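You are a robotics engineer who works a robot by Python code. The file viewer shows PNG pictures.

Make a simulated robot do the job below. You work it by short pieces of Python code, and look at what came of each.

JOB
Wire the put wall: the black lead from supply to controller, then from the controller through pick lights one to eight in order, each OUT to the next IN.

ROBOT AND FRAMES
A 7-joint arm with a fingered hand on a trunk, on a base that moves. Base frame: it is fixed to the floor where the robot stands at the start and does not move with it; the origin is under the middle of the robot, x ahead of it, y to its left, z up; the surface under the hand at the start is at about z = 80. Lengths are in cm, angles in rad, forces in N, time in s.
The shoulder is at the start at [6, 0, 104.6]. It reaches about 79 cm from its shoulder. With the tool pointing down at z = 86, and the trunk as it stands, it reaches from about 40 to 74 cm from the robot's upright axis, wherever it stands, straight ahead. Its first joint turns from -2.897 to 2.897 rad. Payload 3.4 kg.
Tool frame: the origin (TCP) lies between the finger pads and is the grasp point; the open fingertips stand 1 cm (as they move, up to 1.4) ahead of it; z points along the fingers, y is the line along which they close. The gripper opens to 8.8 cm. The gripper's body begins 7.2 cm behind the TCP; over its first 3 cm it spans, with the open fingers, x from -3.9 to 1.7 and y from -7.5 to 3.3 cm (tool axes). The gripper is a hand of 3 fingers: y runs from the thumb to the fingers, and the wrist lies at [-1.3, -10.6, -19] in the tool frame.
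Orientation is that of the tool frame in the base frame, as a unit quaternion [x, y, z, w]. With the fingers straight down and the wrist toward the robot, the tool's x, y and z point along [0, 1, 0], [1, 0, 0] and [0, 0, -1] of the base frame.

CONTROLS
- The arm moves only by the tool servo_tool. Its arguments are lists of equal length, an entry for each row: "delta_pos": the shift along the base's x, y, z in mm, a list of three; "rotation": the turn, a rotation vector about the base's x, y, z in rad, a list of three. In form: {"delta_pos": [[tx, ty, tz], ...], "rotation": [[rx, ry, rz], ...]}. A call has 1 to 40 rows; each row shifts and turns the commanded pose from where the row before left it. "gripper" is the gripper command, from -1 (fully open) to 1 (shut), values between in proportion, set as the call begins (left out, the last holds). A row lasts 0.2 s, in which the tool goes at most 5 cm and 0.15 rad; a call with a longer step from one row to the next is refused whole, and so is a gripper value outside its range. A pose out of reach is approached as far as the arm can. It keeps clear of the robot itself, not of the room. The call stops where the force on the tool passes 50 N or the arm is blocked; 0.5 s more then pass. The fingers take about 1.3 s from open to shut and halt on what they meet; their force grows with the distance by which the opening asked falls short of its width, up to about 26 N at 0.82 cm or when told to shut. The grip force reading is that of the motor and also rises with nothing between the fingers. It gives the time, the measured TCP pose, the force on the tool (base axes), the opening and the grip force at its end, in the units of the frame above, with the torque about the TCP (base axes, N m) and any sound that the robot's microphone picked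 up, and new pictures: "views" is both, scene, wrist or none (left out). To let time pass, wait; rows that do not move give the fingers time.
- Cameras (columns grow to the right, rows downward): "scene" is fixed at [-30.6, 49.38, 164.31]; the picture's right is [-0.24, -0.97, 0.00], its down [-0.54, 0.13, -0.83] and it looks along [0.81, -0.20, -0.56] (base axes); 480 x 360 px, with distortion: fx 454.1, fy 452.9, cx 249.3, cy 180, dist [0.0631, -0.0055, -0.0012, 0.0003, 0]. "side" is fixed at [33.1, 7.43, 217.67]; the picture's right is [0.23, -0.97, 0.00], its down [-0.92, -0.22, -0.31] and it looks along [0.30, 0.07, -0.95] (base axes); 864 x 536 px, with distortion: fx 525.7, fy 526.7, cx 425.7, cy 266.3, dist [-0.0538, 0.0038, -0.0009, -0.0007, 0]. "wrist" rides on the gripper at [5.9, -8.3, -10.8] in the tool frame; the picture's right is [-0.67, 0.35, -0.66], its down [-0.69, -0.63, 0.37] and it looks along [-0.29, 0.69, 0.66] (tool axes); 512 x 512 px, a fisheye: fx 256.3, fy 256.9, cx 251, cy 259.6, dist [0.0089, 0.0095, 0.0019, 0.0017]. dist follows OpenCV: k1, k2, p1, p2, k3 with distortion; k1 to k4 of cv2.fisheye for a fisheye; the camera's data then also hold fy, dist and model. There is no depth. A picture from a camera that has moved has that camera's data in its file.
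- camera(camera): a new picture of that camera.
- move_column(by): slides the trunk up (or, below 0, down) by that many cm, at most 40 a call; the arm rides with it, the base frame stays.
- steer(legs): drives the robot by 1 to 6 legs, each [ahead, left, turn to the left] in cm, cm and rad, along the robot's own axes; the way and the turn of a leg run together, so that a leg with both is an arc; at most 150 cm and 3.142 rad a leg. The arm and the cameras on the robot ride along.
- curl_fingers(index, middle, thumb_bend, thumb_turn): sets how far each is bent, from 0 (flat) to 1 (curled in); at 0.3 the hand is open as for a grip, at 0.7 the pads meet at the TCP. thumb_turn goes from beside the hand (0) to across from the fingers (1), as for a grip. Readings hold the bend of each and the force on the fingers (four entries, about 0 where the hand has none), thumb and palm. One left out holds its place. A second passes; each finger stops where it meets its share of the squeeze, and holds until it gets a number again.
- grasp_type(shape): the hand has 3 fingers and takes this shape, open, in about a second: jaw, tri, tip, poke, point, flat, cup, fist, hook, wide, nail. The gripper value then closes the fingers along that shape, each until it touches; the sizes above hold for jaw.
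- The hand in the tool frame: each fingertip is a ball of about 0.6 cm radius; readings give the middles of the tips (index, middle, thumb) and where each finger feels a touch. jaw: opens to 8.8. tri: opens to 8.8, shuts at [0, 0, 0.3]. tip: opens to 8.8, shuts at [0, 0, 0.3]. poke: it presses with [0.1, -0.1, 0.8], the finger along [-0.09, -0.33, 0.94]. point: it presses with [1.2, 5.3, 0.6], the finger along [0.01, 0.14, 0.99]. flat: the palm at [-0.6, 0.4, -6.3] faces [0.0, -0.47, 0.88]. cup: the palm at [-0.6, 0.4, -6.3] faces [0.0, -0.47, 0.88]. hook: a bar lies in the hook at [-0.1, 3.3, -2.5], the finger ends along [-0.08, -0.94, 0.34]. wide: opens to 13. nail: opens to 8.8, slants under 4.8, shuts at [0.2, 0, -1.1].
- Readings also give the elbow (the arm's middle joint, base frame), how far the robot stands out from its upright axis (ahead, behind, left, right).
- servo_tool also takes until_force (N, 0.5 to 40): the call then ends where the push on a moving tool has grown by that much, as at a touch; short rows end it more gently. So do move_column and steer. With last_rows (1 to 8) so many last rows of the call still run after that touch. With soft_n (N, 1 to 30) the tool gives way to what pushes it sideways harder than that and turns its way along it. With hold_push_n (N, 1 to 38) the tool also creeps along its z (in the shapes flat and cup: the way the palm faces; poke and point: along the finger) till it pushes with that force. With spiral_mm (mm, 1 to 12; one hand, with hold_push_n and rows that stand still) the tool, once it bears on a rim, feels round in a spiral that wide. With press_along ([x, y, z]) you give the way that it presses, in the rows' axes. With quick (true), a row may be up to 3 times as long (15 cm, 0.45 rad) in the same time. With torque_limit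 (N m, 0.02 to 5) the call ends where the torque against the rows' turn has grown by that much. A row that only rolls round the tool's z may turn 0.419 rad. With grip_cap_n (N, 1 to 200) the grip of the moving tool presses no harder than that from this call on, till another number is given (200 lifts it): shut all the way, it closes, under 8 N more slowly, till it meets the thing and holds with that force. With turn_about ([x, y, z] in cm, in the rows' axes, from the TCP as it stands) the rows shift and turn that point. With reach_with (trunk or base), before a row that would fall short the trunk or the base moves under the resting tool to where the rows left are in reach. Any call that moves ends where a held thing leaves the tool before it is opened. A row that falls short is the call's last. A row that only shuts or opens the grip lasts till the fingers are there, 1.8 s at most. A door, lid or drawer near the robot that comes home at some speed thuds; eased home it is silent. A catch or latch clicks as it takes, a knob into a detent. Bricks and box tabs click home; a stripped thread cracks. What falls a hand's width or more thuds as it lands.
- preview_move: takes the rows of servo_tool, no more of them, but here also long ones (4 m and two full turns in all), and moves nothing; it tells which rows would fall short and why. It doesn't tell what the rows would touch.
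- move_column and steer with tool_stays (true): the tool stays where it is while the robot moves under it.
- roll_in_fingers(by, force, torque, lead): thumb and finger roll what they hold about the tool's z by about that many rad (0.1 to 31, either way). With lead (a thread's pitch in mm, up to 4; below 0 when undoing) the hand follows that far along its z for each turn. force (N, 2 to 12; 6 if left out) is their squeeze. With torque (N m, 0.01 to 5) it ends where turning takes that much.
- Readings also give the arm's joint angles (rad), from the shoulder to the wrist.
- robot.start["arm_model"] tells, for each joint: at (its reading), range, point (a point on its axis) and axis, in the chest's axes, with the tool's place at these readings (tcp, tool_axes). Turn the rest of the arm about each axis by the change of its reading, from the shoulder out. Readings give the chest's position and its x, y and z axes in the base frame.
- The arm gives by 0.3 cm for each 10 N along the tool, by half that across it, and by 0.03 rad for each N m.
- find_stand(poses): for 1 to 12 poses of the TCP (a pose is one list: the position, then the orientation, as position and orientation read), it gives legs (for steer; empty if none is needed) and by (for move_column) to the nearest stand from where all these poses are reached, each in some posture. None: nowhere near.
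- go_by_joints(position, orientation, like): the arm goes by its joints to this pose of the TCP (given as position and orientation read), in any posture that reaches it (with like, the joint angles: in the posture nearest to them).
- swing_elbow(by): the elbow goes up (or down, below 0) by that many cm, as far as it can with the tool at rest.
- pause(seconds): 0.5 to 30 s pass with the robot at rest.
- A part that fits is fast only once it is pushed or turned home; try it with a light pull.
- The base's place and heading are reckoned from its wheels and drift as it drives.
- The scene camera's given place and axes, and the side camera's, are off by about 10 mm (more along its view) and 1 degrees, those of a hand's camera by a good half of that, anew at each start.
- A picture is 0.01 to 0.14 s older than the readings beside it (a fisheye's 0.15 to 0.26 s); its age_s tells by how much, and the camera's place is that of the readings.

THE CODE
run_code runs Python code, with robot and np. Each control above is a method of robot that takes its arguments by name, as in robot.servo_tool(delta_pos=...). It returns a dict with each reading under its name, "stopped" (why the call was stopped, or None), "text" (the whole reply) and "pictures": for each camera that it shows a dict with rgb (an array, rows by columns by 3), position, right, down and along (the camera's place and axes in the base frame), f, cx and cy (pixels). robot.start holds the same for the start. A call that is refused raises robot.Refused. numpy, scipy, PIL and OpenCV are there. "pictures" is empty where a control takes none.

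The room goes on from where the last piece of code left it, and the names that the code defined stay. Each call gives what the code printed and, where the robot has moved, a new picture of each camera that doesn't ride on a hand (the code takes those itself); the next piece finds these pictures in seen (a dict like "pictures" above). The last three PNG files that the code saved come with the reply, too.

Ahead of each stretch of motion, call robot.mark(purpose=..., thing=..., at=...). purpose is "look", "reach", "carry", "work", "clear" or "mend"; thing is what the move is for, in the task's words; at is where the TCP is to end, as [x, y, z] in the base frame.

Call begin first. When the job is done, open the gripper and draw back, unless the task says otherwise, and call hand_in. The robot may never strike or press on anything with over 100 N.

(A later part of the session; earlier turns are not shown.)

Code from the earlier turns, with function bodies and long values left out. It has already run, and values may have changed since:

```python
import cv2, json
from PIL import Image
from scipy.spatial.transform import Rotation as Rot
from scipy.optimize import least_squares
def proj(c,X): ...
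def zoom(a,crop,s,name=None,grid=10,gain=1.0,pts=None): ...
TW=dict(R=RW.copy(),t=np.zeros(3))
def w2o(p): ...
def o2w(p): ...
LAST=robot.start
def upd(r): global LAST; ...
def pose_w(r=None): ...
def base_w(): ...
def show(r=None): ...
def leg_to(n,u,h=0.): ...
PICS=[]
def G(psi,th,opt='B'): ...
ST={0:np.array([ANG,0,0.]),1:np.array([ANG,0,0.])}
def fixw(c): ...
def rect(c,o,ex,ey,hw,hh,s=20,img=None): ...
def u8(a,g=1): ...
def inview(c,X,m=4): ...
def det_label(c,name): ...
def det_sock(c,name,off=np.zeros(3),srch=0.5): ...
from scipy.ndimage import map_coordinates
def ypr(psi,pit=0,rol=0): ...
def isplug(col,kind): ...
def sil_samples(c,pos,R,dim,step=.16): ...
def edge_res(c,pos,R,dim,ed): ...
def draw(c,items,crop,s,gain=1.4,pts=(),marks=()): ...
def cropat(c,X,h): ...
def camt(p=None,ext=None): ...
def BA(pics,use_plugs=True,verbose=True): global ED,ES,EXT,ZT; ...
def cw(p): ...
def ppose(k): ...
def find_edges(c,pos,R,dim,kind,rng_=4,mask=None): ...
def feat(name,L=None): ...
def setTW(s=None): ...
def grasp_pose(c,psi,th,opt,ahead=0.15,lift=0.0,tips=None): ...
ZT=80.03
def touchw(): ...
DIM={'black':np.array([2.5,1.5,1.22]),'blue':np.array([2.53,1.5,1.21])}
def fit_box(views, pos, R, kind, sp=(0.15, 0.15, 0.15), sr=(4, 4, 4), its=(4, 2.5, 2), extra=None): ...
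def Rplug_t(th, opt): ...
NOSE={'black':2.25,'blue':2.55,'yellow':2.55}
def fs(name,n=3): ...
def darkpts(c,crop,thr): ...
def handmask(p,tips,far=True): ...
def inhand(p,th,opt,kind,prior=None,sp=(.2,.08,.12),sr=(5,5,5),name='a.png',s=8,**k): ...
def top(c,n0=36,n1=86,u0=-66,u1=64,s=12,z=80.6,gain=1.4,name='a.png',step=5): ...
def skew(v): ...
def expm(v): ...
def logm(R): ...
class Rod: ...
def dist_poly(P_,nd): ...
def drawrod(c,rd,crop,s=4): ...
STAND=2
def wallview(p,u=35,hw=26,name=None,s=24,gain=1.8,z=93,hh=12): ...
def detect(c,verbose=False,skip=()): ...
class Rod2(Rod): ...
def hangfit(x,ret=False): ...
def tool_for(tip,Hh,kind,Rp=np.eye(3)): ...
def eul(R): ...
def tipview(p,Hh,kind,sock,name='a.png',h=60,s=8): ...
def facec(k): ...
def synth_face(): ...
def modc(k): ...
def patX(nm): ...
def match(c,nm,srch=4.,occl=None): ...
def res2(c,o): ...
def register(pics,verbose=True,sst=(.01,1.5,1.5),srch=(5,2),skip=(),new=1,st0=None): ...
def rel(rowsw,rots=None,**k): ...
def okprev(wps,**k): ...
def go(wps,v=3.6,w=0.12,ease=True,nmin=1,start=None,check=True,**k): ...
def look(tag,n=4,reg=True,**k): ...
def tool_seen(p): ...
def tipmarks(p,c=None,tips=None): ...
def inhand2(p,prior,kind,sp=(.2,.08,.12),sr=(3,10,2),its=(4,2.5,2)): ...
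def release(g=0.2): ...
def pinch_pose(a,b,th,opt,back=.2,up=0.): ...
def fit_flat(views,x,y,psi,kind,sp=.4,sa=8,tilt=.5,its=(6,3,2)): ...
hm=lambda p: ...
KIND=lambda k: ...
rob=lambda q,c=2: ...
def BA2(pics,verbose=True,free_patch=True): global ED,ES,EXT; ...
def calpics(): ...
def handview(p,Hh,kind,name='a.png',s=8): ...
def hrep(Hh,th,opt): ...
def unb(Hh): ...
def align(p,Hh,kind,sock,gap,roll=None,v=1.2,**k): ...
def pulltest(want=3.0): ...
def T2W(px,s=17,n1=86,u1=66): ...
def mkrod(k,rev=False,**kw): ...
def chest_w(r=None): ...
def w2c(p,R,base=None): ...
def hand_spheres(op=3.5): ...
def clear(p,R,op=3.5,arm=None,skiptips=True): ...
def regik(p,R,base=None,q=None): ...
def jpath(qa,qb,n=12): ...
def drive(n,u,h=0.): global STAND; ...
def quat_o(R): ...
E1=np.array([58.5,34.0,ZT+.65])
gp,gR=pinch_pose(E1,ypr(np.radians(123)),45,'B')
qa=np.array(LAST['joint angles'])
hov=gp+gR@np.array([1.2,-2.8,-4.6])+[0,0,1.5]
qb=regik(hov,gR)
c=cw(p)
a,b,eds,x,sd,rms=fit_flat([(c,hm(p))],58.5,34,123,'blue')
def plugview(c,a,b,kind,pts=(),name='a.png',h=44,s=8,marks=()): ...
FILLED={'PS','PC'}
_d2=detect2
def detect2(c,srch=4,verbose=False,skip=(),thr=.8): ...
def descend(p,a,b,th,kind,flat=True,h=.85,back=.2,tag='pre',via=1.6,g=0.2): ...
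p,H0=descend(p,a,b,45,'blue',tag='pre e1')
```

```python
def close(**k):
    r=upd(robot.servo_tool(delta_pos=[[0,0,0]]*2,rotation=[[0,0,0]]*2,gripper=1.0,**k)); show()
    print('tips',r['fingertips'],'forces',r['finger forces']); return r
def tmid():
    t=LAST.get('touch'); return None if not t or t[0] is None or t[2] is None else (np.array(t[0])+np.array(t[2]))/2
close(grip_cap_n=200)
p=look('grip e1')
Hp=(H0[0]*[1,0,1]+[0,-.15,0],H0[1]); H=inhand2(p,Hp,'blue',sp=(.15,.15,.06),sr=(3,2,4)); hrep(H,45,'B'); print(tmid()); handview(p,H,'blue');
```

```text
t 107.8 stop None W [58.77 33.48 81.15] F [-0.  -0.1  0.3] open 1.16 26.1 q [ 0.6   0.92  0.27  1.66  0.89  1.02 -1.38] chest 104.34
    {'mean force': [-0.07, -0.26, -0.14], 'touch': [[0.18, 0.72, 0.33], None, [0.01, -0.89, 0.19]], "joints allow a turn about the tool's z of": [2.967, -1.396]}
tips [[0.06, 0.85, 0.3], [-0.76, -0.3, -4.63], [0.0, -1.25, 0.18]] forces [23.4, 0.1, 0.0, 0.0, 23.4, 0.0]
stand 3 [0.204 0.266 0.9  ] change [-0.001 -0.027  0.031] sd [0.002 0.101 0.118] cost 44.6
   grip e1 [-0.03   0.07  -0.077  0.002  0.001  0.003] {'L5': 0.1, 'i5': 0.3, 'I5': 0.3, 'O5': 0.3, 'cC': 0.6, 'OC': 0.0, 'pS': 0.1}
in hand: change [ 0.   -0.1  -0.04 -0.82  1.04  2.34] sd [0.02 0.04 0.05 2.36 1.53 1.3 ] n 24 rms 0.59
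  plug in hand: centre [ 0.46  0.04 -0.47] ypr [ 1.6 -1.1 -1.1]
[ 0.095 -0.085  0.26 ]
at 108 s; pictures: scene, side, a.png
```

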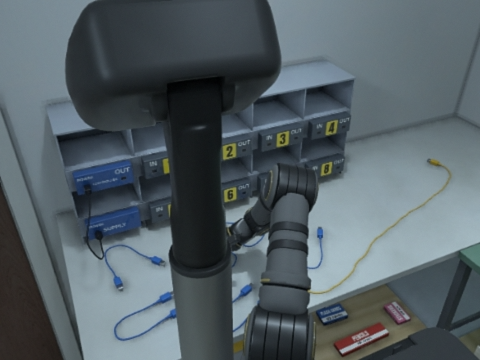

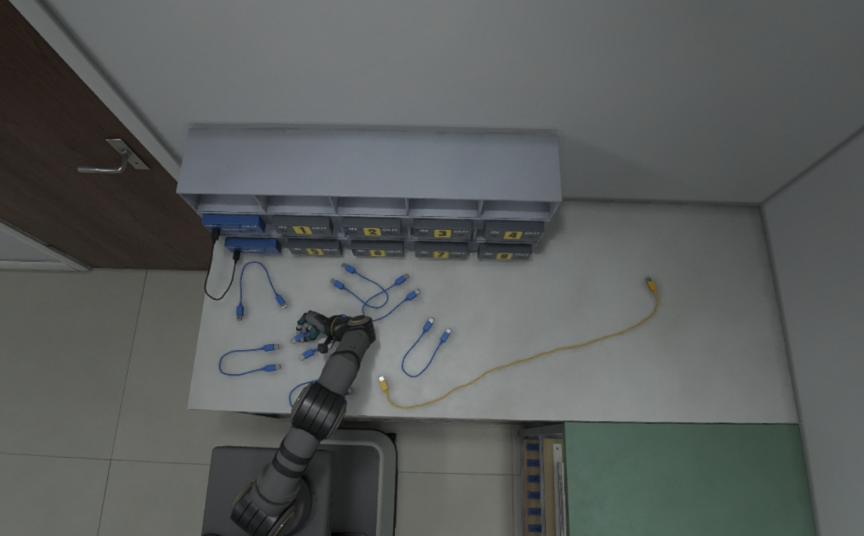

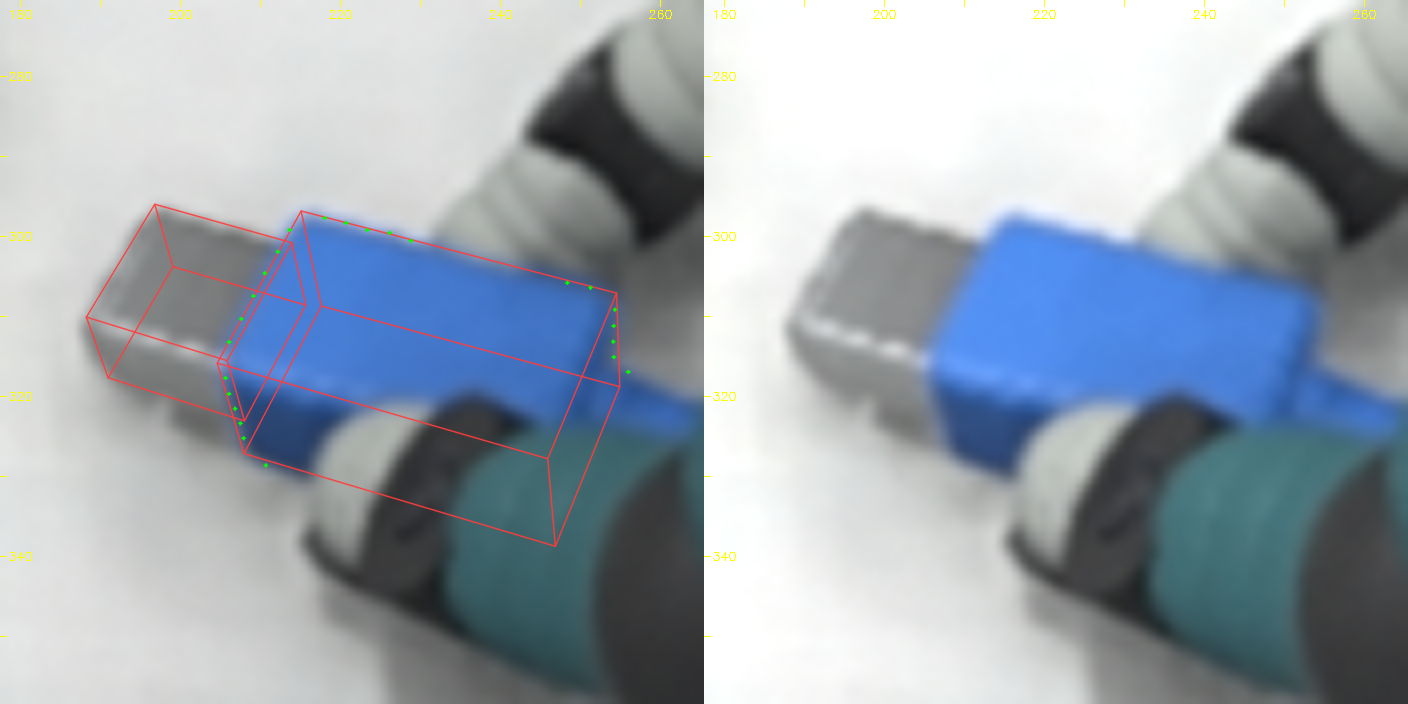

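```python
pq=[q for q in PICS if q['tag']=='pre e1'][0]; ct=camt(pq); ed=find_edges(ct,H0[0],H0[1],DIM['blue'],'blue',2,hm(pq))
f=lambda x:np.r_[rob(edge_res(ct,H0[0]+H0[1]@np.array([x[0],x[1],0]),H0[1]@ypr(x[2]),x[3:],ed)/.4),(x[4]-x[5]-.29)/.03]
s_=least_squares(f,np.r_[0,0,0,DIM['blue']]); print(s_.x,np.sqrt(2*s_.cost/len(s_.fun)))
DIM['blue']=DIM['yellow']=s_.x[3:].copy()
H=inhand2(p,H,'blue',sp=(.15,.15,.04),sr=(2,1.5,4),its=(2,2)); hrep(H,45,'B'); HG=H
S=feat('I1'); tp,tR=tool_for(S-[2.2,0,0],H,'blue')
robot.mark(purpose='carry',thing='first blue lead to light 1 IN',at=w2o(tp).tolist())
P_,R_=pose_w()
go([(P_+[0,0,2.5],None),([63,38,94],G(65,45)),(tp+[-3.5,1,0],tR),(tp,None)],v=2.6,w=.11)
print(LAST['fingertips'],LAST['finger forces'],tmid())
p=look('pre I1'); H1=inhand2(p,HG,'blue',sp=(.15,.08,.08),sr=(3,10,4),its=(5,3,2,2)); hrep(H1,45,'B'); tv=tipview(p,H1,'blue','I1',h=50)
handview(p,H1,'blue','b.png'); zoom(p['flt'],(0,0,512,512),2,'c.png',gain=1.3,grid=20);
```

```text
[ 0.003  0.001 -0.001  2.485  1.493  1.236] 0.5388508763793706
in hand: change [ 0.01 -0.    0.   -0.18  0.38  0.17] sd [0.02 0.03 0.04 1.74 1.25 1.37] n 23 rms 0.43
  plug in hand: centre [ 0.47  0.04 -0.47] ypr [ 1.8 -1.5 -1.3]
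t 114.3 stop None W [ 75.62  35.3  100.75] F [-0.3  0.3  0. ] open 0.98 26.1 q [ 0.37  0.78  1.    1.54  1.46 -1.38 -0.2 ] chest 104.51
    {'touch': [[0.06, 0.66, 0.29], None, [0.28, -0.77, 0.17]], "joints allow a turn about the tool's z of": [4.189, -2.443]}
   err [0.07 0.02 0.02] [-0.28  0.03 -0.21]
[[0.09, 0.93, 0.32], [-0.72, -0.25, -5.02], [0.31, -1.22, 0.23]] [23.0, 0.1, 0.0, 0.1, 23.1, 0.0] [ 0.17  -0.055  0.23 ]
stand 3 [0.204 0.248 0.898] change [ 0.    -0.018 -0.002] sd [0.002 0.089 0.102] cost 61.2
   pre I1 [ 0.059 -0.007 -0.097  0.    -0.001  0.   ] {'L1': 0.0, 'i1': 0.4, 'o1': 0.2, 'I1': 0.5, 'O1': 0.6, 'L2': 0.3, 'i2': 0.3, 'o2': 0.3, 'I2': 0.6, 'O2': 0.3, 'L3': 0.2, 'i5': 0.4, 'I5': 0.3, 'L6': 0.4, 'i6': 1.0, 'oC': 0.3, 'OC': 0.3}
in hand: change [ 0.02 -0.06  0.06 -0.23 -4.83  2.24] sd [0.03 0.04 0.06 2.6  1.87 1.37] n 23 rms 0.53
  plug in hand: centre [ 0.49 -0.01 -0.41] ypr [ 4.1  3.3 -1.6]
tip - socket [-2.16  0.23  0.24] plug ypr [ 2.   4.8 -0.6] | tool seen - read [-0.06  0.19 -0.05]
at 116 s; pictures: scene, side, a.png, b.png, c.png
```

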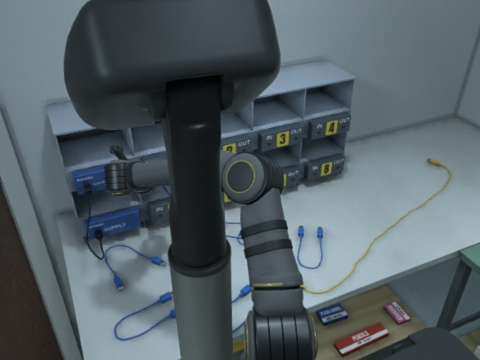

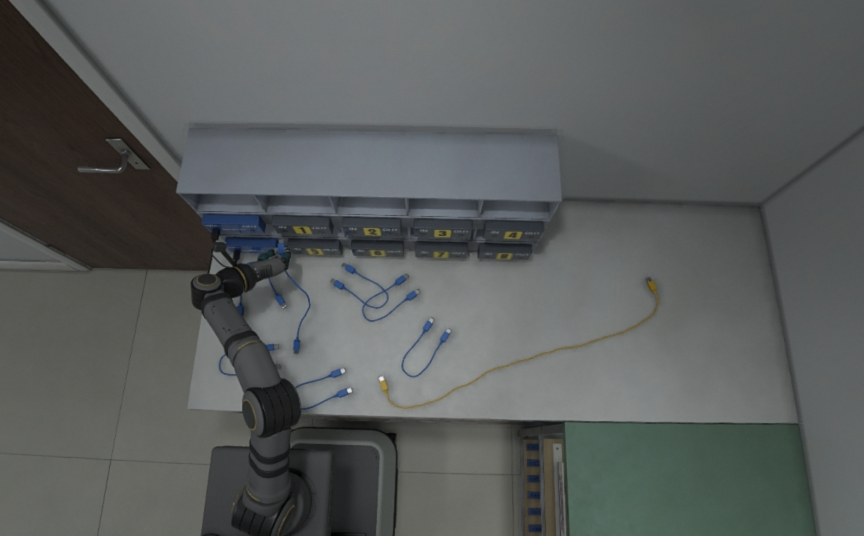

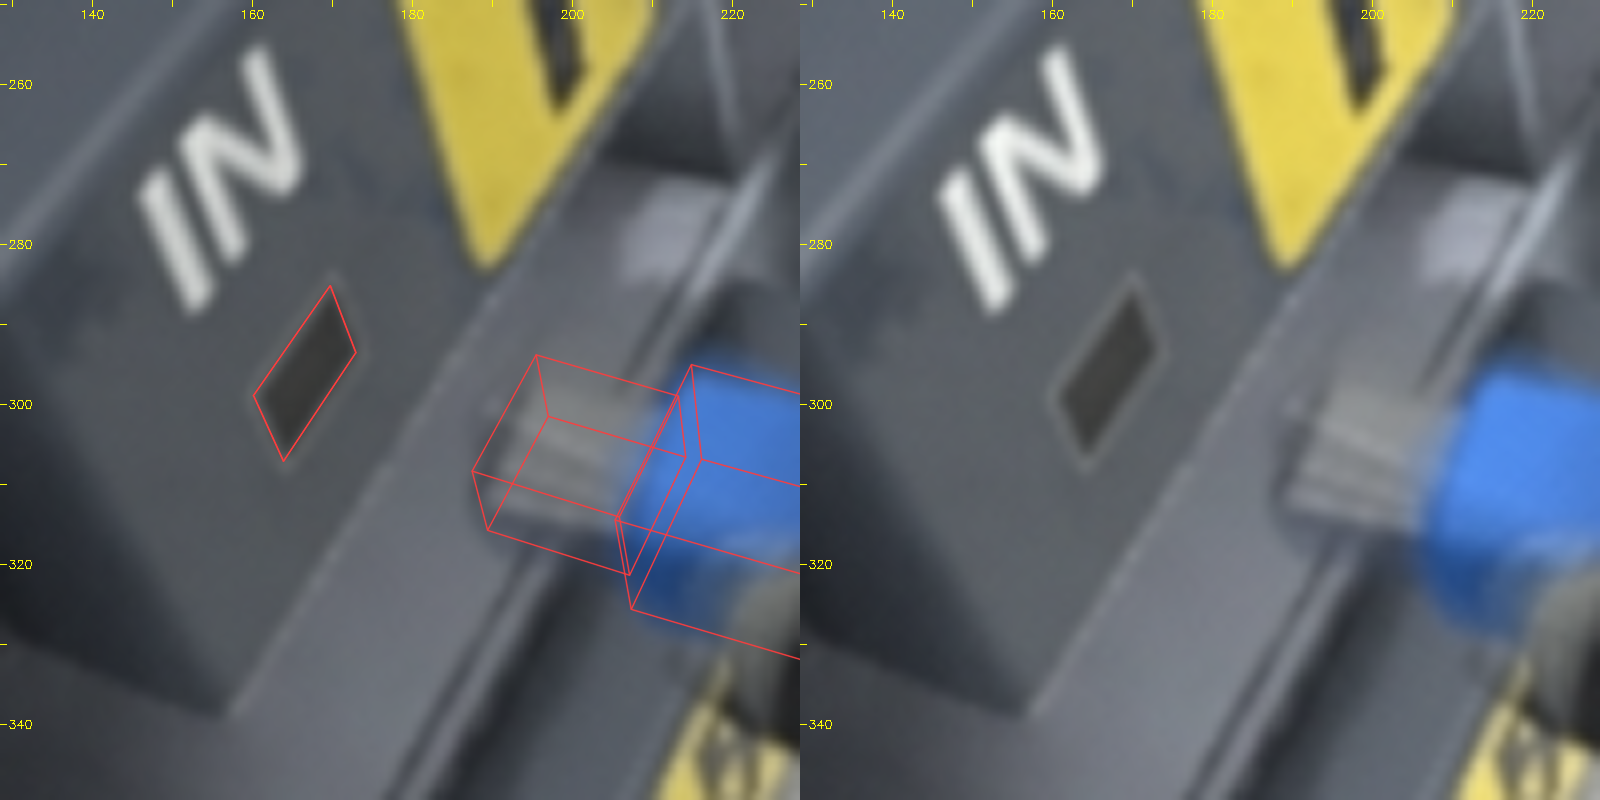

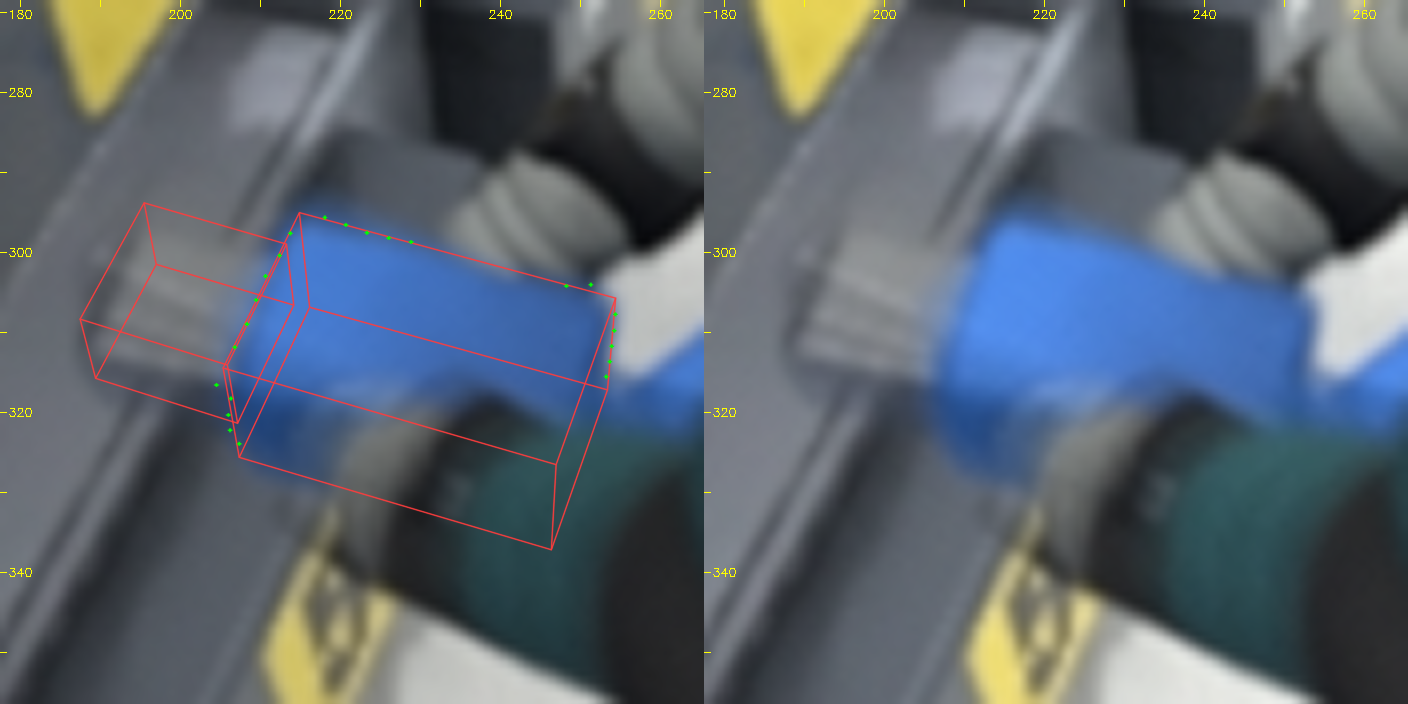

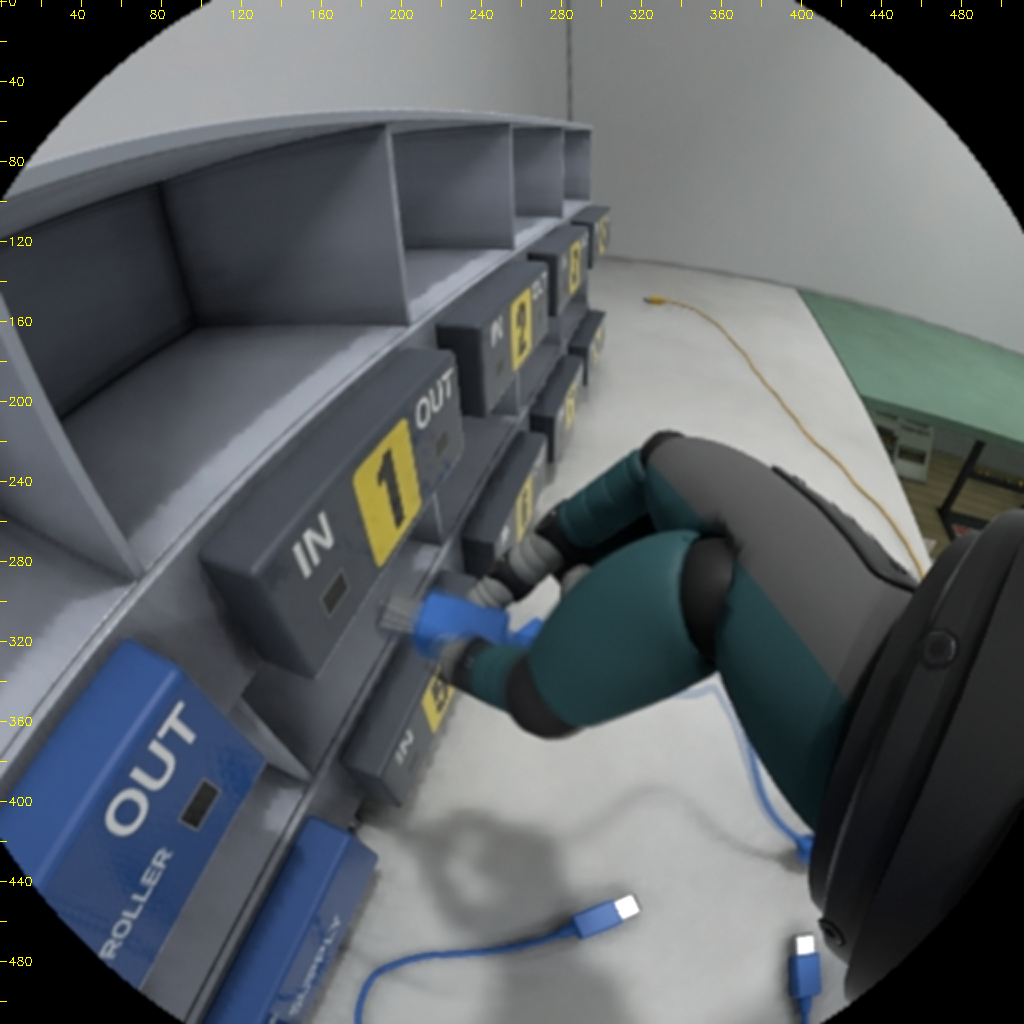

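```python
ims=[]
for i in range(4):
    w=robot.camera(camera='wrist'); q=w['pictures']['wrist']; ims.append(zoom(q['rgb'].astype(np.float32),(180,280,270,350),4,gain=1.6)); print(w['text'],q['age_s'],q['position'])
Image.fromarray(np.hstack(ims)).save('c.png')
PICS.pop(); p=look('pre I1'); H1=inhand2(p,HG,'blue',sp=(.15,.08,.08),sr=(3,10,4),its=(5,3,2,2)); hrep(H1,45,'B'); tv=tipview(p,H1,'blue','I1',h=50)
handview(p,H1,'blue','b.png'); print(p['sd'])
```

```text
taken 0.24 [ 61.98  58.26 112.65]
taken 0.24 [ 61.98  58.26 112.65]
taken 0.24 [ 61.98  58.26 112.65]
taken 0.24 [ 61.98  58.26 112.65]
stand 3 [0.204 0.249 0.898] change [0.    0.001 0.   ] sd [0.002 0.089 0.102] cost 60.2
   pre I1 [ 0.056 -0.011 -0.082  0.    -0.001  0.   ] {'L1': 0.1, 'i1': 0.4, 'o1': 0.2, 'I1': 0.5, 'O1': 0.6, 'L2': 0.3, 'i2': 0.3, 'o2': 0.2, 'I2': 0.5, 'O2': 0.3, 'L3': 0.2, 'i5': 0.3, 'I5': 0.5, 'L6': 0.4, 'i6': 1.2, 'oC': 0.3, 'OC': 0.3}
in hand: change [-0.04 -0.02  0.06 -0.28 -0.79  3.05] sd [0.03 0.04 0.06 2.59 2.24 1.56] n 22 rms 0.49
  plug in hand: centre [ 0.43  0.02 -0.41] ypr [ 4.9 -0.8 -1.5]
tip - socket [-2.21  0.29  0.06] plug ypr [ 2.8  0.8 -0.5] | tool seen - read [-0.06  0.19 -0.05]
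3.9240723
at 116 s; pictures: c.png, a.png, b.png
```

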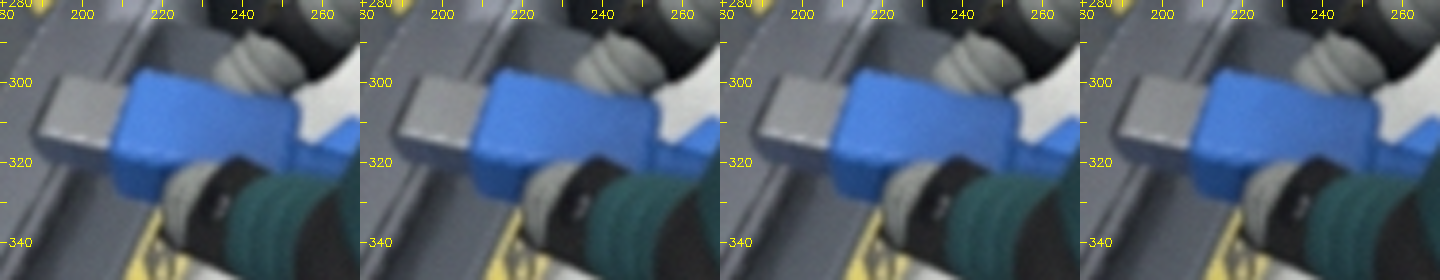

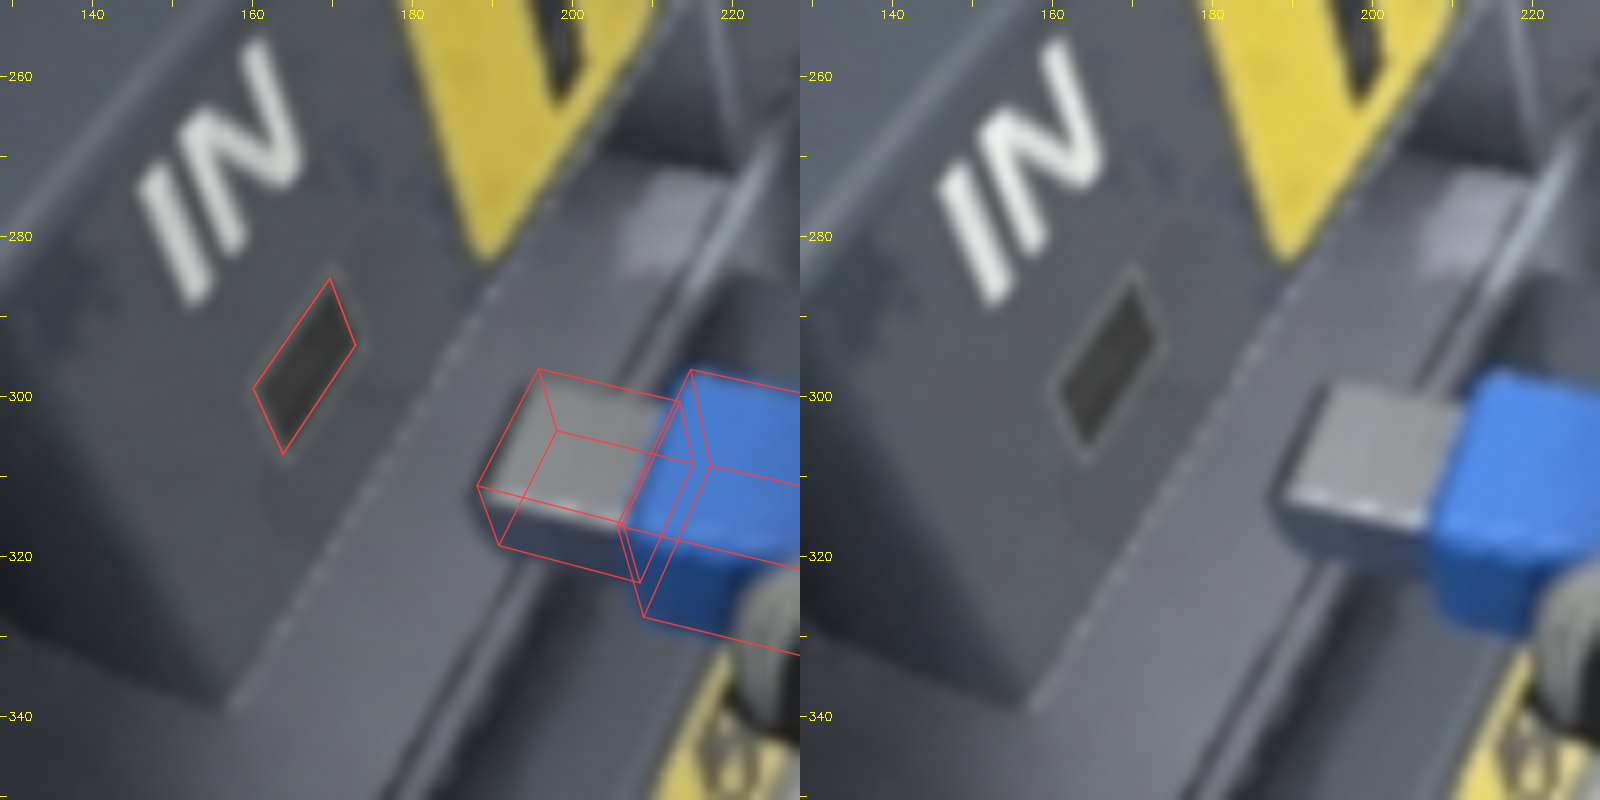

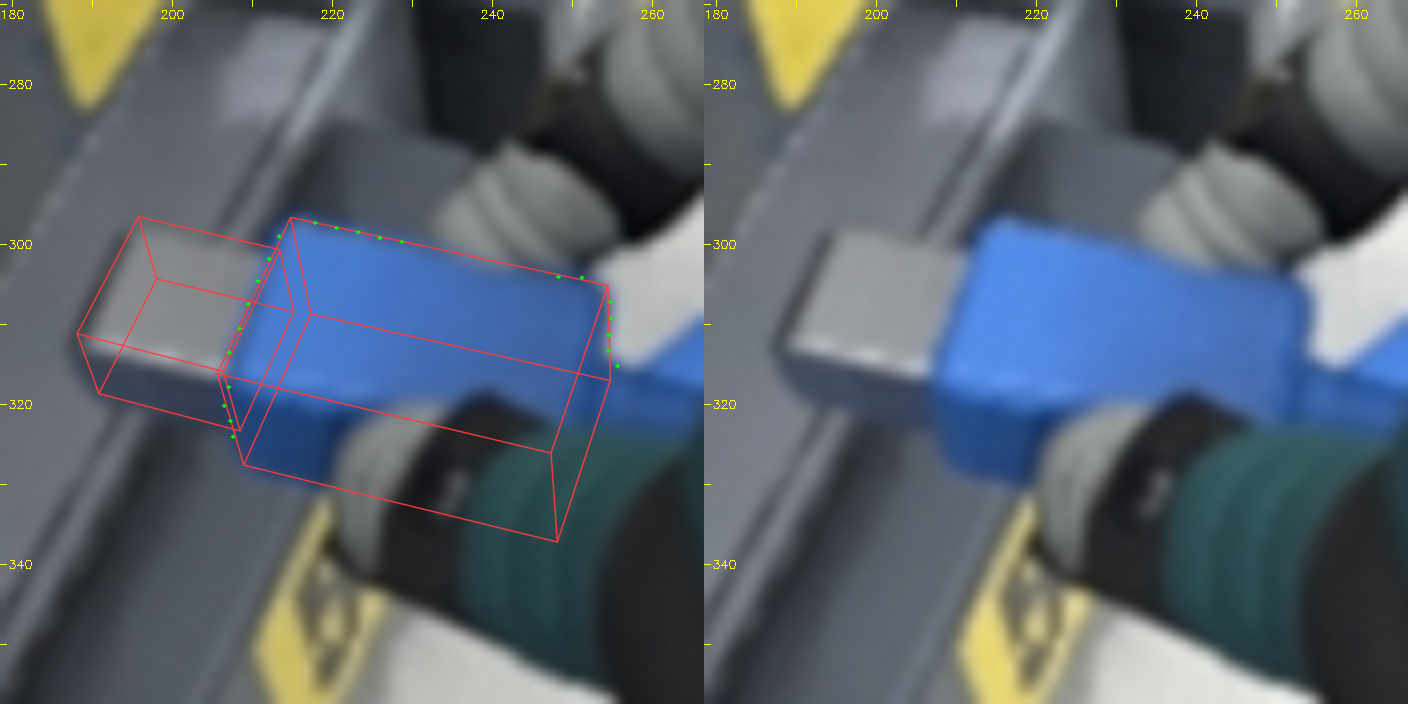

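```python
def seg(a,b,n): return np.linspace(np.array(a,float),np.array(b,float),n)
hl,hw_,hh_=DIM['blue']/2; nl,nw,nh=2.47,.55,.37
# name: points, outward direction in the plug's axes, kind of edge
EDGES={'ft':(seg((-hl+.25,-hw_,hh_),(hl-.25,-hw_,hh_),14),(0,-1,1),'s'),
 'nt':(seg((-hl+.25,hw_,hh_),(hl-.25,hw_,hh_),14),(0,1,-1),'i'),
 'nb':(seg((-hl+.25,hw_,-hh_),(hl-.25,hw_,-hh_),14),(0,1,-1),'s'),
 'Ft':(seg((hl,-hw_+.22,hh_),(hl,hw_-.22,hh_),9),(1,0,0),'s'),
 'Fn':(seg((hl,hw_,-hh_+.25),(hl,hw_,hh_-.25),5),(1,0,0),'s'),
 'Rf':(seg((-hl,-hw_,-.05),(-hl,-hw_,hh_-.22),4),(-1,0,0),'s'),
 'Rt':(seg((-hl,-hw_+.3,hh_),(-hl,hw_-.2,hh_),7),(-1,0,0),'i'),
 'Nf':(seg((hl+.3,-nw,nh),(nl-.25,-nw,nh),6),(0,-1,1),'g'),
 'Nn':(seg((hl+.2,nw,nh),(nl-.25,nw,nh),6),(0,1,-1),'n'),
 'NF':(seg((nl,-nw+.18,nh),(nl,nw-.18,nh),6),(1,0,0),'g')}
EOFF={k:0. for k in EDGES}
EW={'s':.45,'i':.6,'g':.8,'n':.7}
def edges2(c,pos,R,kind,rg,mask=None,skip=()):
    out=[]
    for k,(Pp,od,ty) in EDGES.items():
        if k in skip: continue
        e=(Pp[-1]-Pp[0]); e/=np.linalg.norm(e); X=pos+Pp@R.T; uv=proj(c,X); t=proj(c,X+.05*R@e)-uv; t/=np.linalg.norm(t,axis=1,keepdims=True)
        nr=np.c_[t[:,1],-t[:,0]]; nr*=np.sign(((proj(c,X+.05*R@np.array(od,float))-uv)*nr).sum(1))[:,None]
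        sc=c['f']/np.linalg.norm(pos-c['position'])
        ds=np.arange(-rg-2.5,rg+2.51,.25); Q=uv[:,None]+nr[:,None]*(ds[None,:,None]+EOFF[k]*sc)
        col=np.mean([np.stack([map_coordinates(c['flt'][...,m],[Q[...,1]+s*t[:,1:2],Q[...,0]+s*t[:,0:1]],order=1,mode='nearest') for m in range(3)],-1) for s in(-.8,0,.8)],0)
        pl_=isplug(col,kind); lum=col.mean(-1)
        for i in range(len(Pp)):
            g=np.zeros(len(ds)); g[3:-3]=np.linalg.norm(col[i,6:]-col[i,:-6],axis=1); ok=np.zeros(len(ds),bool)
            if ty=='s': ok[10:-10]=pl_[i,3:-17]&~pl_[i,19:-1]
            elif ty=='i': ok[10:-10]=pl_[i,3:-17]&pl_[i,19:-1]&(lum[i,13:-7]<lum[i,7:-13])
            elif ty=='n': ok[10:-10]=~pl_[i,3:-17]&~pl_[i,17:-3]&(lum[i,13:-7]<lum[i,7:-13])
            else: ok[10:-10]=~pl_[i,3:-17]&~pl_[i,17:-3]
            g2=g*ok*np.exp(-(ds/(1.5*rg))**2); j=int(np.argmax(g2))
            if g2[j]<(8 if ty=='s' else 10) or g[j]<.98*max(g[j-1],g[j+1]): continue
            w=np.maximum(0,g[j-5:j+6]-.55*g[j]); d=(w*ds[j-5:j+6]).sum()/w.sum()
            q=uv[i]+nr[i]*(d+EOFF[k]*sc)
            if mask is not None and mask(q): continue
            out.append((k,Pp[i],q,nr[i],EW[ty]))
    return out
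def eres2(c,pos,R,ed,off=True):
    if not ed: return np.zeros(0)
    Pp=np.array([e[1] for e in ed]); q=np.array([e[2] for e in ed]); nr=np.array([e[3] for e in ed]); sc=c['f']/np.linalg.norm(pos-c['position'])
    return ((proj(c,pos+Pp@R.T)-q)*nr).sum(1)+(np.array([EOFF[e[0]] for e in ed])*sc if off else 0)
pq=[q for q in PICS if q['tag']=='pre e1'][0]; ct=camt(pq)
for it in range(2):
    ed=edges2(ct,H0[0],H0[1],'blue',2.5); r=eres2(ct,H0[0],H0[1],ed,False); sc=ct['f']/np.linalg.norm(H0[0]-ct['position'])
    for k in EDGES:
        v=[x for x,e in zip(r,ed) if e[0]==k]
        if len(v)>2: EOFF[k]=-np.median(v)/sc
        if it: print(k,len(v),np.round(v,1))
print(EOFF)
def thumb_shift(p):
    ref=[q for q in PICS if q['tag']=='grip e1'][0]
    f=lambda a:cv2.resize(np.dstack([np.log(a.mean(2)+8),3*(a[...,1]-a[...,0])/(a.mean(2)+10)]).astype(np.float32),None,fx=4,fy=4,interpolation=cv2.INTER_CUBIC)
    T=f(ref['flt'][326:344,222:244]); I=f(p['flt'][316:354,212:254]); m=cv2.matchTemplate(I,T,cv2.TM_CCOEFF_NORMED); _,v,_,l=cv2.minMaxLoc(m)
    return np.array(l)/4-10,v
def gripmask(p):
    s,v=thumb_shift(p); poly=np.array([(214.5,331),(217,324.5),(222,321),(229,319.5),(236,318.5),(244,321),(262,322),(262,365),(212,345)])+s
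    poly=poly.astype(np.float32); ct=camt(p); ci=np.array([243.,298.]); 
    return lambda q:cv2.pointPolygonTest(poly,(float(q[0]),float(q[1])),True)>-1.5 or np.linalg.norm((q-ci)/[11,8])<1
def inhand3(p,prior,kind,sp=(.15,.08,.08),sr=(5,8,5),its=(4,2.5,1.8,1.8),show_=True):
    ct=camt(p); pos,R=prior; x=np.zeros(6); sp=np.array(sp); sr=np.radians(sr); m=gripmask(p)
    P_=lambda x:(pos+R@x[:3],R@Rot.from_rotvec(x[3:]).as_matrix())
    for n_,rg in enumerate(its):
        ed=edges2(ct,*P_(x),kind,rg,m,skip=('Nf','NF','Nn','Rt','nt') if n_==0 else ()); w=np.array([e[4] for e in ed])
        s=least_squares(lambda x:np.r_[rob(eres2(ct,*P_(x),ed)/w,1.5),x[:3]/sp,x[3:]/sr],x); x=s.x
    sd=np.sqrt(np.diag(np.linalg.inv(s.jac.T@s.jac))); p['edh']=[e[2] for e in ed]
    if show_: print('in hand: change',x[:3].round(2),np.degrees(x[3:]).round(1),'sd',sd[:3].round(2),np.degrees(sd[3:]).round(1),{k:sum(e[0]==k for e in ed) for k in EDGES},'rms',np.sqrt(np.mean(eres2(ct,*P_(x),ed)**2)).round(2),'thumb',thumb_shift(p))
    return P_(x)
pg=[q for q in PICS if q['tag']=='grip e1'][0]
HG=inhand3(pg,(H0[0]*[1,0,1]+[0,-.09,0],H0[1]),'blue',sp=(.15,.15,.04),sr=(3,3,5)); hrep(HG,45,'B'); a_=handview(pg,HG,'blue',None)
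H1=inhand3(p,HG,'blue'); hrep(H1,45,'B'); b_=handview(p,H1,'blue',None); Image.fromarray(np.vstack([a_,b_])).save('a.png')
```

```text
ft 14 [ 0.1  0.   0.1  0.   0.2  0.1 -0.1  0.  -0.1  0.1 -0.   0.1  0.   0. ]
nt 14 [ 0.1  0.2  0.2  0.2  0.1 -0.1 -0.2 -0.3 -0.6 -0.3 -0.8 -0.5 -0.6 -0.5]
nb 14 [-0.  -0.2 -0.2  0.   0.1  0.1 -0.  -0.  -0.  -0.1 -0.1 -0.3 -0.2 -0.2]
Ft 9 [-0.3 -0.4 -0.4 -0.4 -0.3 -0.2 -0.3 -0.2 -0.3]
Fn 5 [0.5 0.3 0.4 0.4 0.3]
Rf 4 [0.3 0.3 0.2 0.2]
Rt 7 [0.9 0.3 0.2 0.6 0.2 0.1 0.1]
Nf 6 [-0.7 -0.6 -0.6 -0.6 -0.7 -0.7]
Nn 6 [-1.  -1.1 -1.1 -1.  -1.1 -0.9]
NF 6 [ 0.5  0.  -0.3 -0.3  0.2 -0.1]
{'ft': np.float64(-0.0010979369248721792), 'nt': np.float64(0.01572417051847617), 'nb': np.float64(0.004256767468423703), 'Ft': np.float64(0.016533058522880794), 'Fn': np.float64(-0.02116419564761423), 'Rf': np.float64(-0.016227635961763257), 'Rt': np.float64(-0.01422004596899886), 'Nf': np.float64(0.039902631430770226), 'Nn': np.float64(0.0631890539157648), 'NF': np.float64(0.002984455279287584)}
in hand: change [-0.01 -0.    0.02] [-2.5 -0.4  3.4] sd [0.02 0.02 0.03] [1.1 0.9 0.7] {'ft': 9, 'nt': 4, 'nb': 1, 'Ft': 9, 'Fn': 5, 'Rf': 4, 'Rt': 4, 'Nf': 6, 'Nn': 6, 'NF': 5} rms 0.22 thumb (array([0., 0.]), 0.9999006986618042)
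  plug in hand: centre [ 0.45  0.09 -0.42] ypr [ 2.7  0.2 -2.9]
in hand: change [-0.05 -0.03  0.06] [0.8 2.3 2.8] sd [0.02 0.03 0.05] [1.1 1.  0.8] {'ft': 7, 'nt': 4, 'nb': 2, 'Ft': 9, 'Fn': 2, 'Rf': 4, 'Rt': 3, 'Nf': 6, 'Nn': 6, 'NF': 6} rms 0.32 thumb (array([ 3.  , -1.25]), 0.977138876914978)
  plug in hand: centre [ 0.39  0.05 -0.36] ypr [ 5.4 -2.2 -2. ]
at 116 s; pictures: a.png
```

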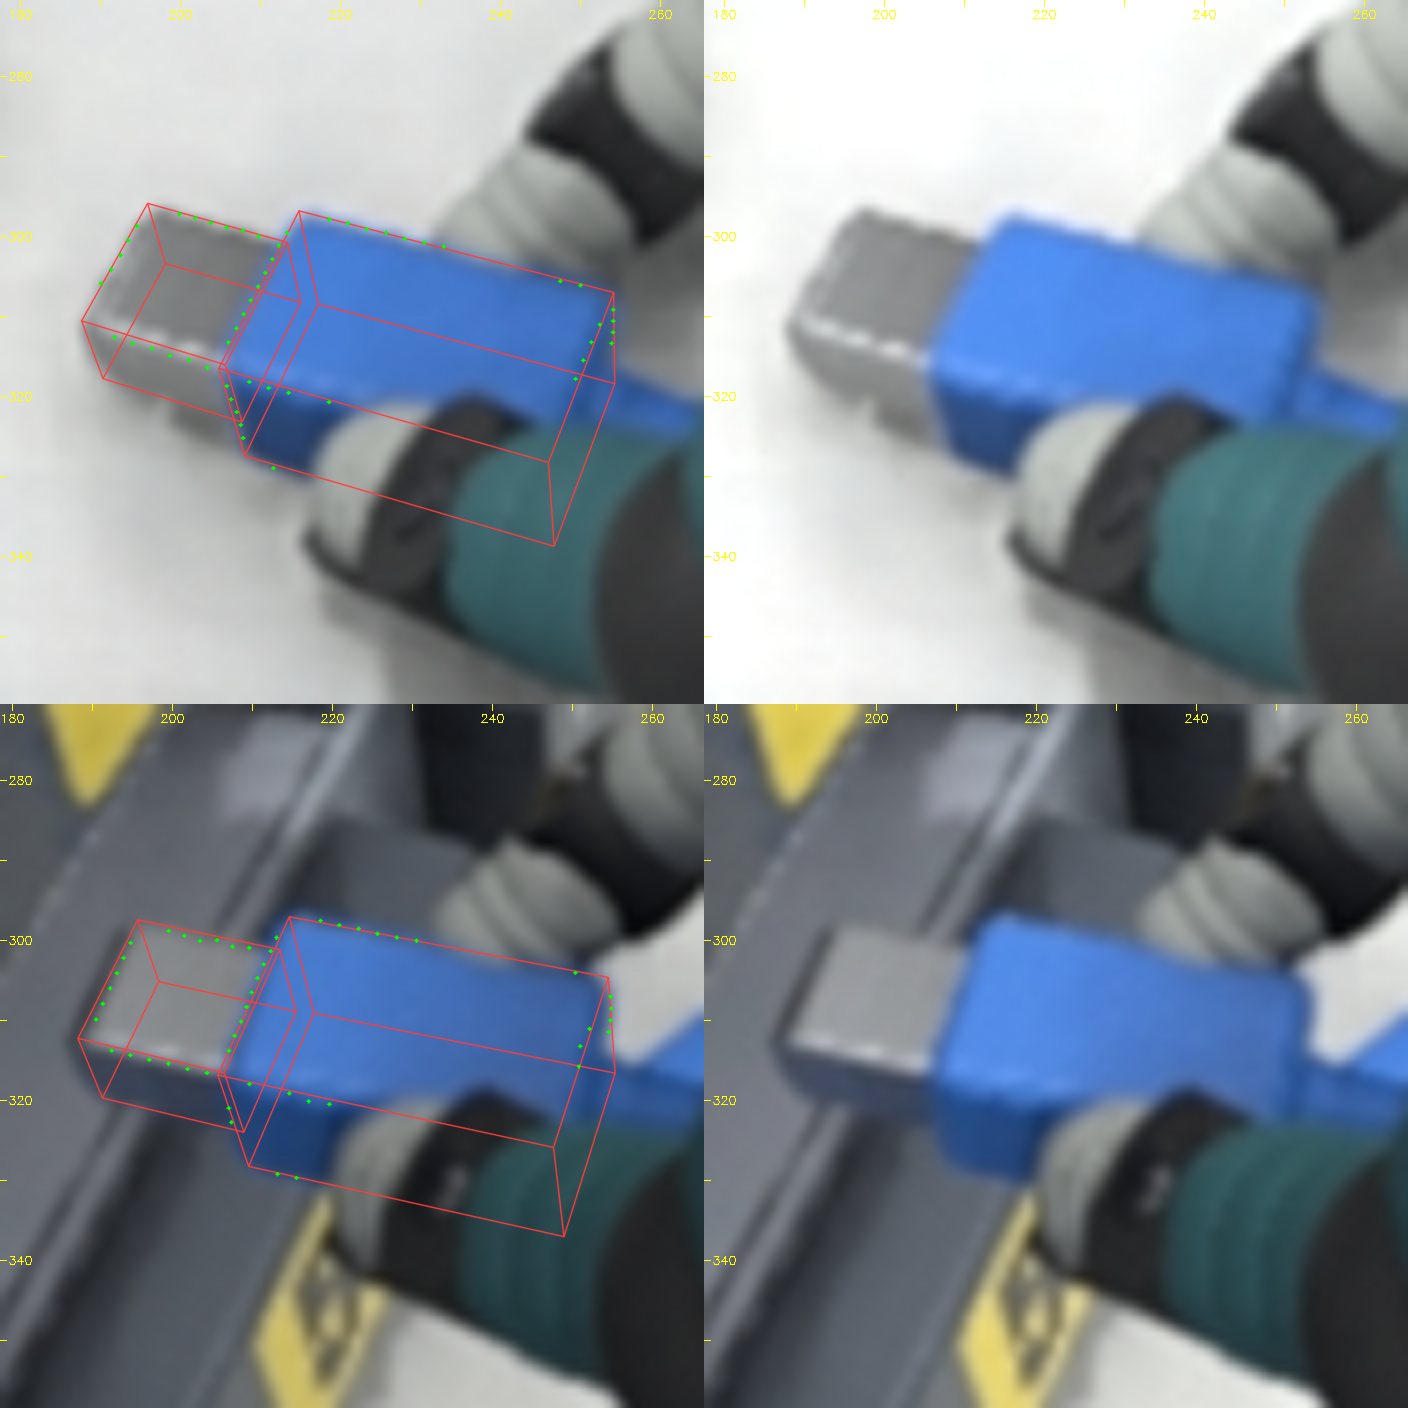

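```python
import inspect
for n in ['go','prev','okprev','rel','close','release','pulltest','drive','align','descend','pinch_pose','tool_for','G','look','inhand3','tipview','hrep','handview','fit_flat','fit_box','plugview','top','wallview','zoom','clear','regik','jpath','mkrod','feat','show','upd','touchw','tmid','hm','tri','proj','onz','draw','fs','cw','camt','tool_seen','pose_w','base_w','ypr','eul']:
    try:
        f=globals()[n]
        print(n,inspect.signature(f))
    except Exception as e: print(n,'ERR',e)
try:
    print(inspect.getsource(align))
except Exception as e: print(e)
print(pose_w(), H1, HG)
```

```text
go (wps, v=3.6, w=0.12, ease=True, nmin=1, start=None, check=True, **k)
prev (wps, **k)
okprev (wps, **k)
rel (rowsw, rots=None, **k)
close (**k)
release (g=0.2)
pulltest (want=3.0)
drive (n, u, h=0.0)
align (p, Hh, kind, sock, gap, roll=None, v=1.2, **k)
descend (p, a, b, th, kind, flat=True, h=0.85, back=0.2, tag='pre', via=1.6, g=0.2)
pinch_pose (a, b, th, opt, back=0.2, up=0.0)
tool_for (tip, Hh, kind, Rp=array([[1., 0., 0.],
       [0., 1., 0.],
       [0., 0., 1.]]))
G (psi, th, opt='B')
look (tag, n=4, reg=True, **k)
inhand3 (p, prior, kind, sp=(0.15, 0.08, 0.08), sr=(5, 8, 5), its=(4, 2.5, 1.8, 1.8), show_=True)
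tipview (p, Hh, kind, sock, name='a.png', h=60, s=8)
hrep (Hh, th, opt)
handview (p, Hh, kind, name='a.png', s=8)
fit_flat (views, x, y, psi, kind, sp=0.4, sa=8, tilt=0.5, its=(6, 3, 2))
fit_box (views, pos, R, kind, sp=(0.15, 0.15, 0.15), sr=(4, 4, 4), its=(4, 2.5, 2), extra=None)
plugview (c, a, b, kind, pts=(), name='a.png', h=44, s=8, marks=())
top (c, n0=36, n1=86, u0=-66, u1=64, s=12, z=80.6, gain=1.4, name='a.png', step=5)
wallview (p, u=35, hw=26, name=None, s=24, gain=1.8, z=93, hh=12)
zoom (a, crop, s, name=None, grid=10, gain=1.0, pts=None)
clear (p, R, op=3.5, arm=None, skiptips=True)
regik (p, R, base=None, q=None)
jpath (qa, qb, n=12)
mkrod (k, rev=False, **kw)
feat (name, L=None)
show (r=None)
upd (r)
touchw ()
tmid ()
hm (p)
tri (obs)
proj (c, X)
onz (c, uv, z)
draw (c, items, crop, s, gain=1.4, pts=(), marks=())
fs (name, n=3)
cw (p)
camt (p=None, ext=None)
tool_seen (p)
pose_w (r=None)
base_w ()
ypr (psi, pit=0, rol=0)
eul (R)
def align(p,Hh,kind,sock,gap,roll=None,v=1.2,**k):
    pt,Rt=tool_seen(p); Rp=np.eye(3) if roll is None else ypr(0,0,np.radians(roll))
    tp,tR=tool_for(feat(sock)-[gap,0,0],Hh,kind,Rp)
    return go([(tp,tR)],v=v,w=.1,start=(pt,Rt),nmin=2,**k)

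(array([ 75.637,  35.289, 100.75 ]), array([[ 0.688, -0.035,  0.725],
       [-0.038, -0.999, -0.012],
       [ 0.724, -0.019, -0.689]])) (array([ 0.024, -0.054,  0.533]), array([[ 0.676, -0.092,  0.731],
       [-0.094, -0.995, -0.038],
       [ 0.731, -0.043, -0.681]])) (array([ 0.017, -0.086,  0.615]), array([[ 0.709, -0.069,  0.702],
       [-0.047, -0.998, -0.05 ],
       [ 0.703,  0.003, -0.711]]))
at 116 s; pictures: none, as the robot has not moved
```

```python
tp,tR=tool_for(feat('I1')+[1.2,0,0],H1,'blue')
robot.mark(purpose='work',thing='blue lead plug into pick light 1 IN',at=w2o(tp).tolist())
align(p,H1,'blue','I1',0.6,grip_cap_n=11.5)
p=look('I1 gap .6')
H1=inhand3(p,HG,'blue'); hrep(H1,45,'B')
d,b,pt,Rt=tipview(p,H1,'blue','I1')
_=handview(p,H1,'blue','b.png')
```

```text
t 117.3 stop None W [ 77.2   35.11 100.61] F [1.  0.2 0. ] open 1.3 11.8 q [ 0.31  0.84  0.97  1.41  1.45 -1.41 -0.21] chest 104.51
    {'touch': [[0.14, 0.73, 0.32], None, [0.21, -0.96, 0.2]], "joints allow a turn about the tool's z of": [4.189, -2.443]}
   err [-0.02 -0.18 -0.01] [-0.07  0.13  0.35]
stand 3 [0.204 0.245 0.896] change [ 0.    -0.004 -0.002] sd [0.001 0.08  0.092] cost 67.1
   I1 gap .6 [ 0.037 -0.029  0.094 -0.    -0.001  0.   ] {'L1': 0.2, 'i1': 0.2, 'o1': 0.2, 'L2': 0.2, 'i2': 0.7, 'I2': 0.4, 'i5': 0.2, 'L6': 0.4, 'oC': 0.1, 'OC': 0.5}
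in hand: change [ 0.14 -0.02  0.09] [ 3.4 -3.5 -4.4] sd [0.02 0.03 0.05] [1.1 1.  0.8] {'ft': 8, 'nt': 7, 'nb': 1, 'Ft': 9, 'Fn': 3, 'Rf': 4, 'Rt': 4, 'Nf': 0, 'Nn': 6, 'NF': 4} rms 0.34 thumb (array([-2.75, -0.25]), 0.978544294834137)
  plug in hand: centre [ 0.58  0.08 -0.33] ypr [-1.7  3.8  0.7]
tip - socket [-0.42 -0.44  0.11] plug ypr [-6.9  5.5  2.8] | tool seen - read [ 0.02  0.04 -0.15]
at 119 s; pictures: scene, side, a.png, b.png
```

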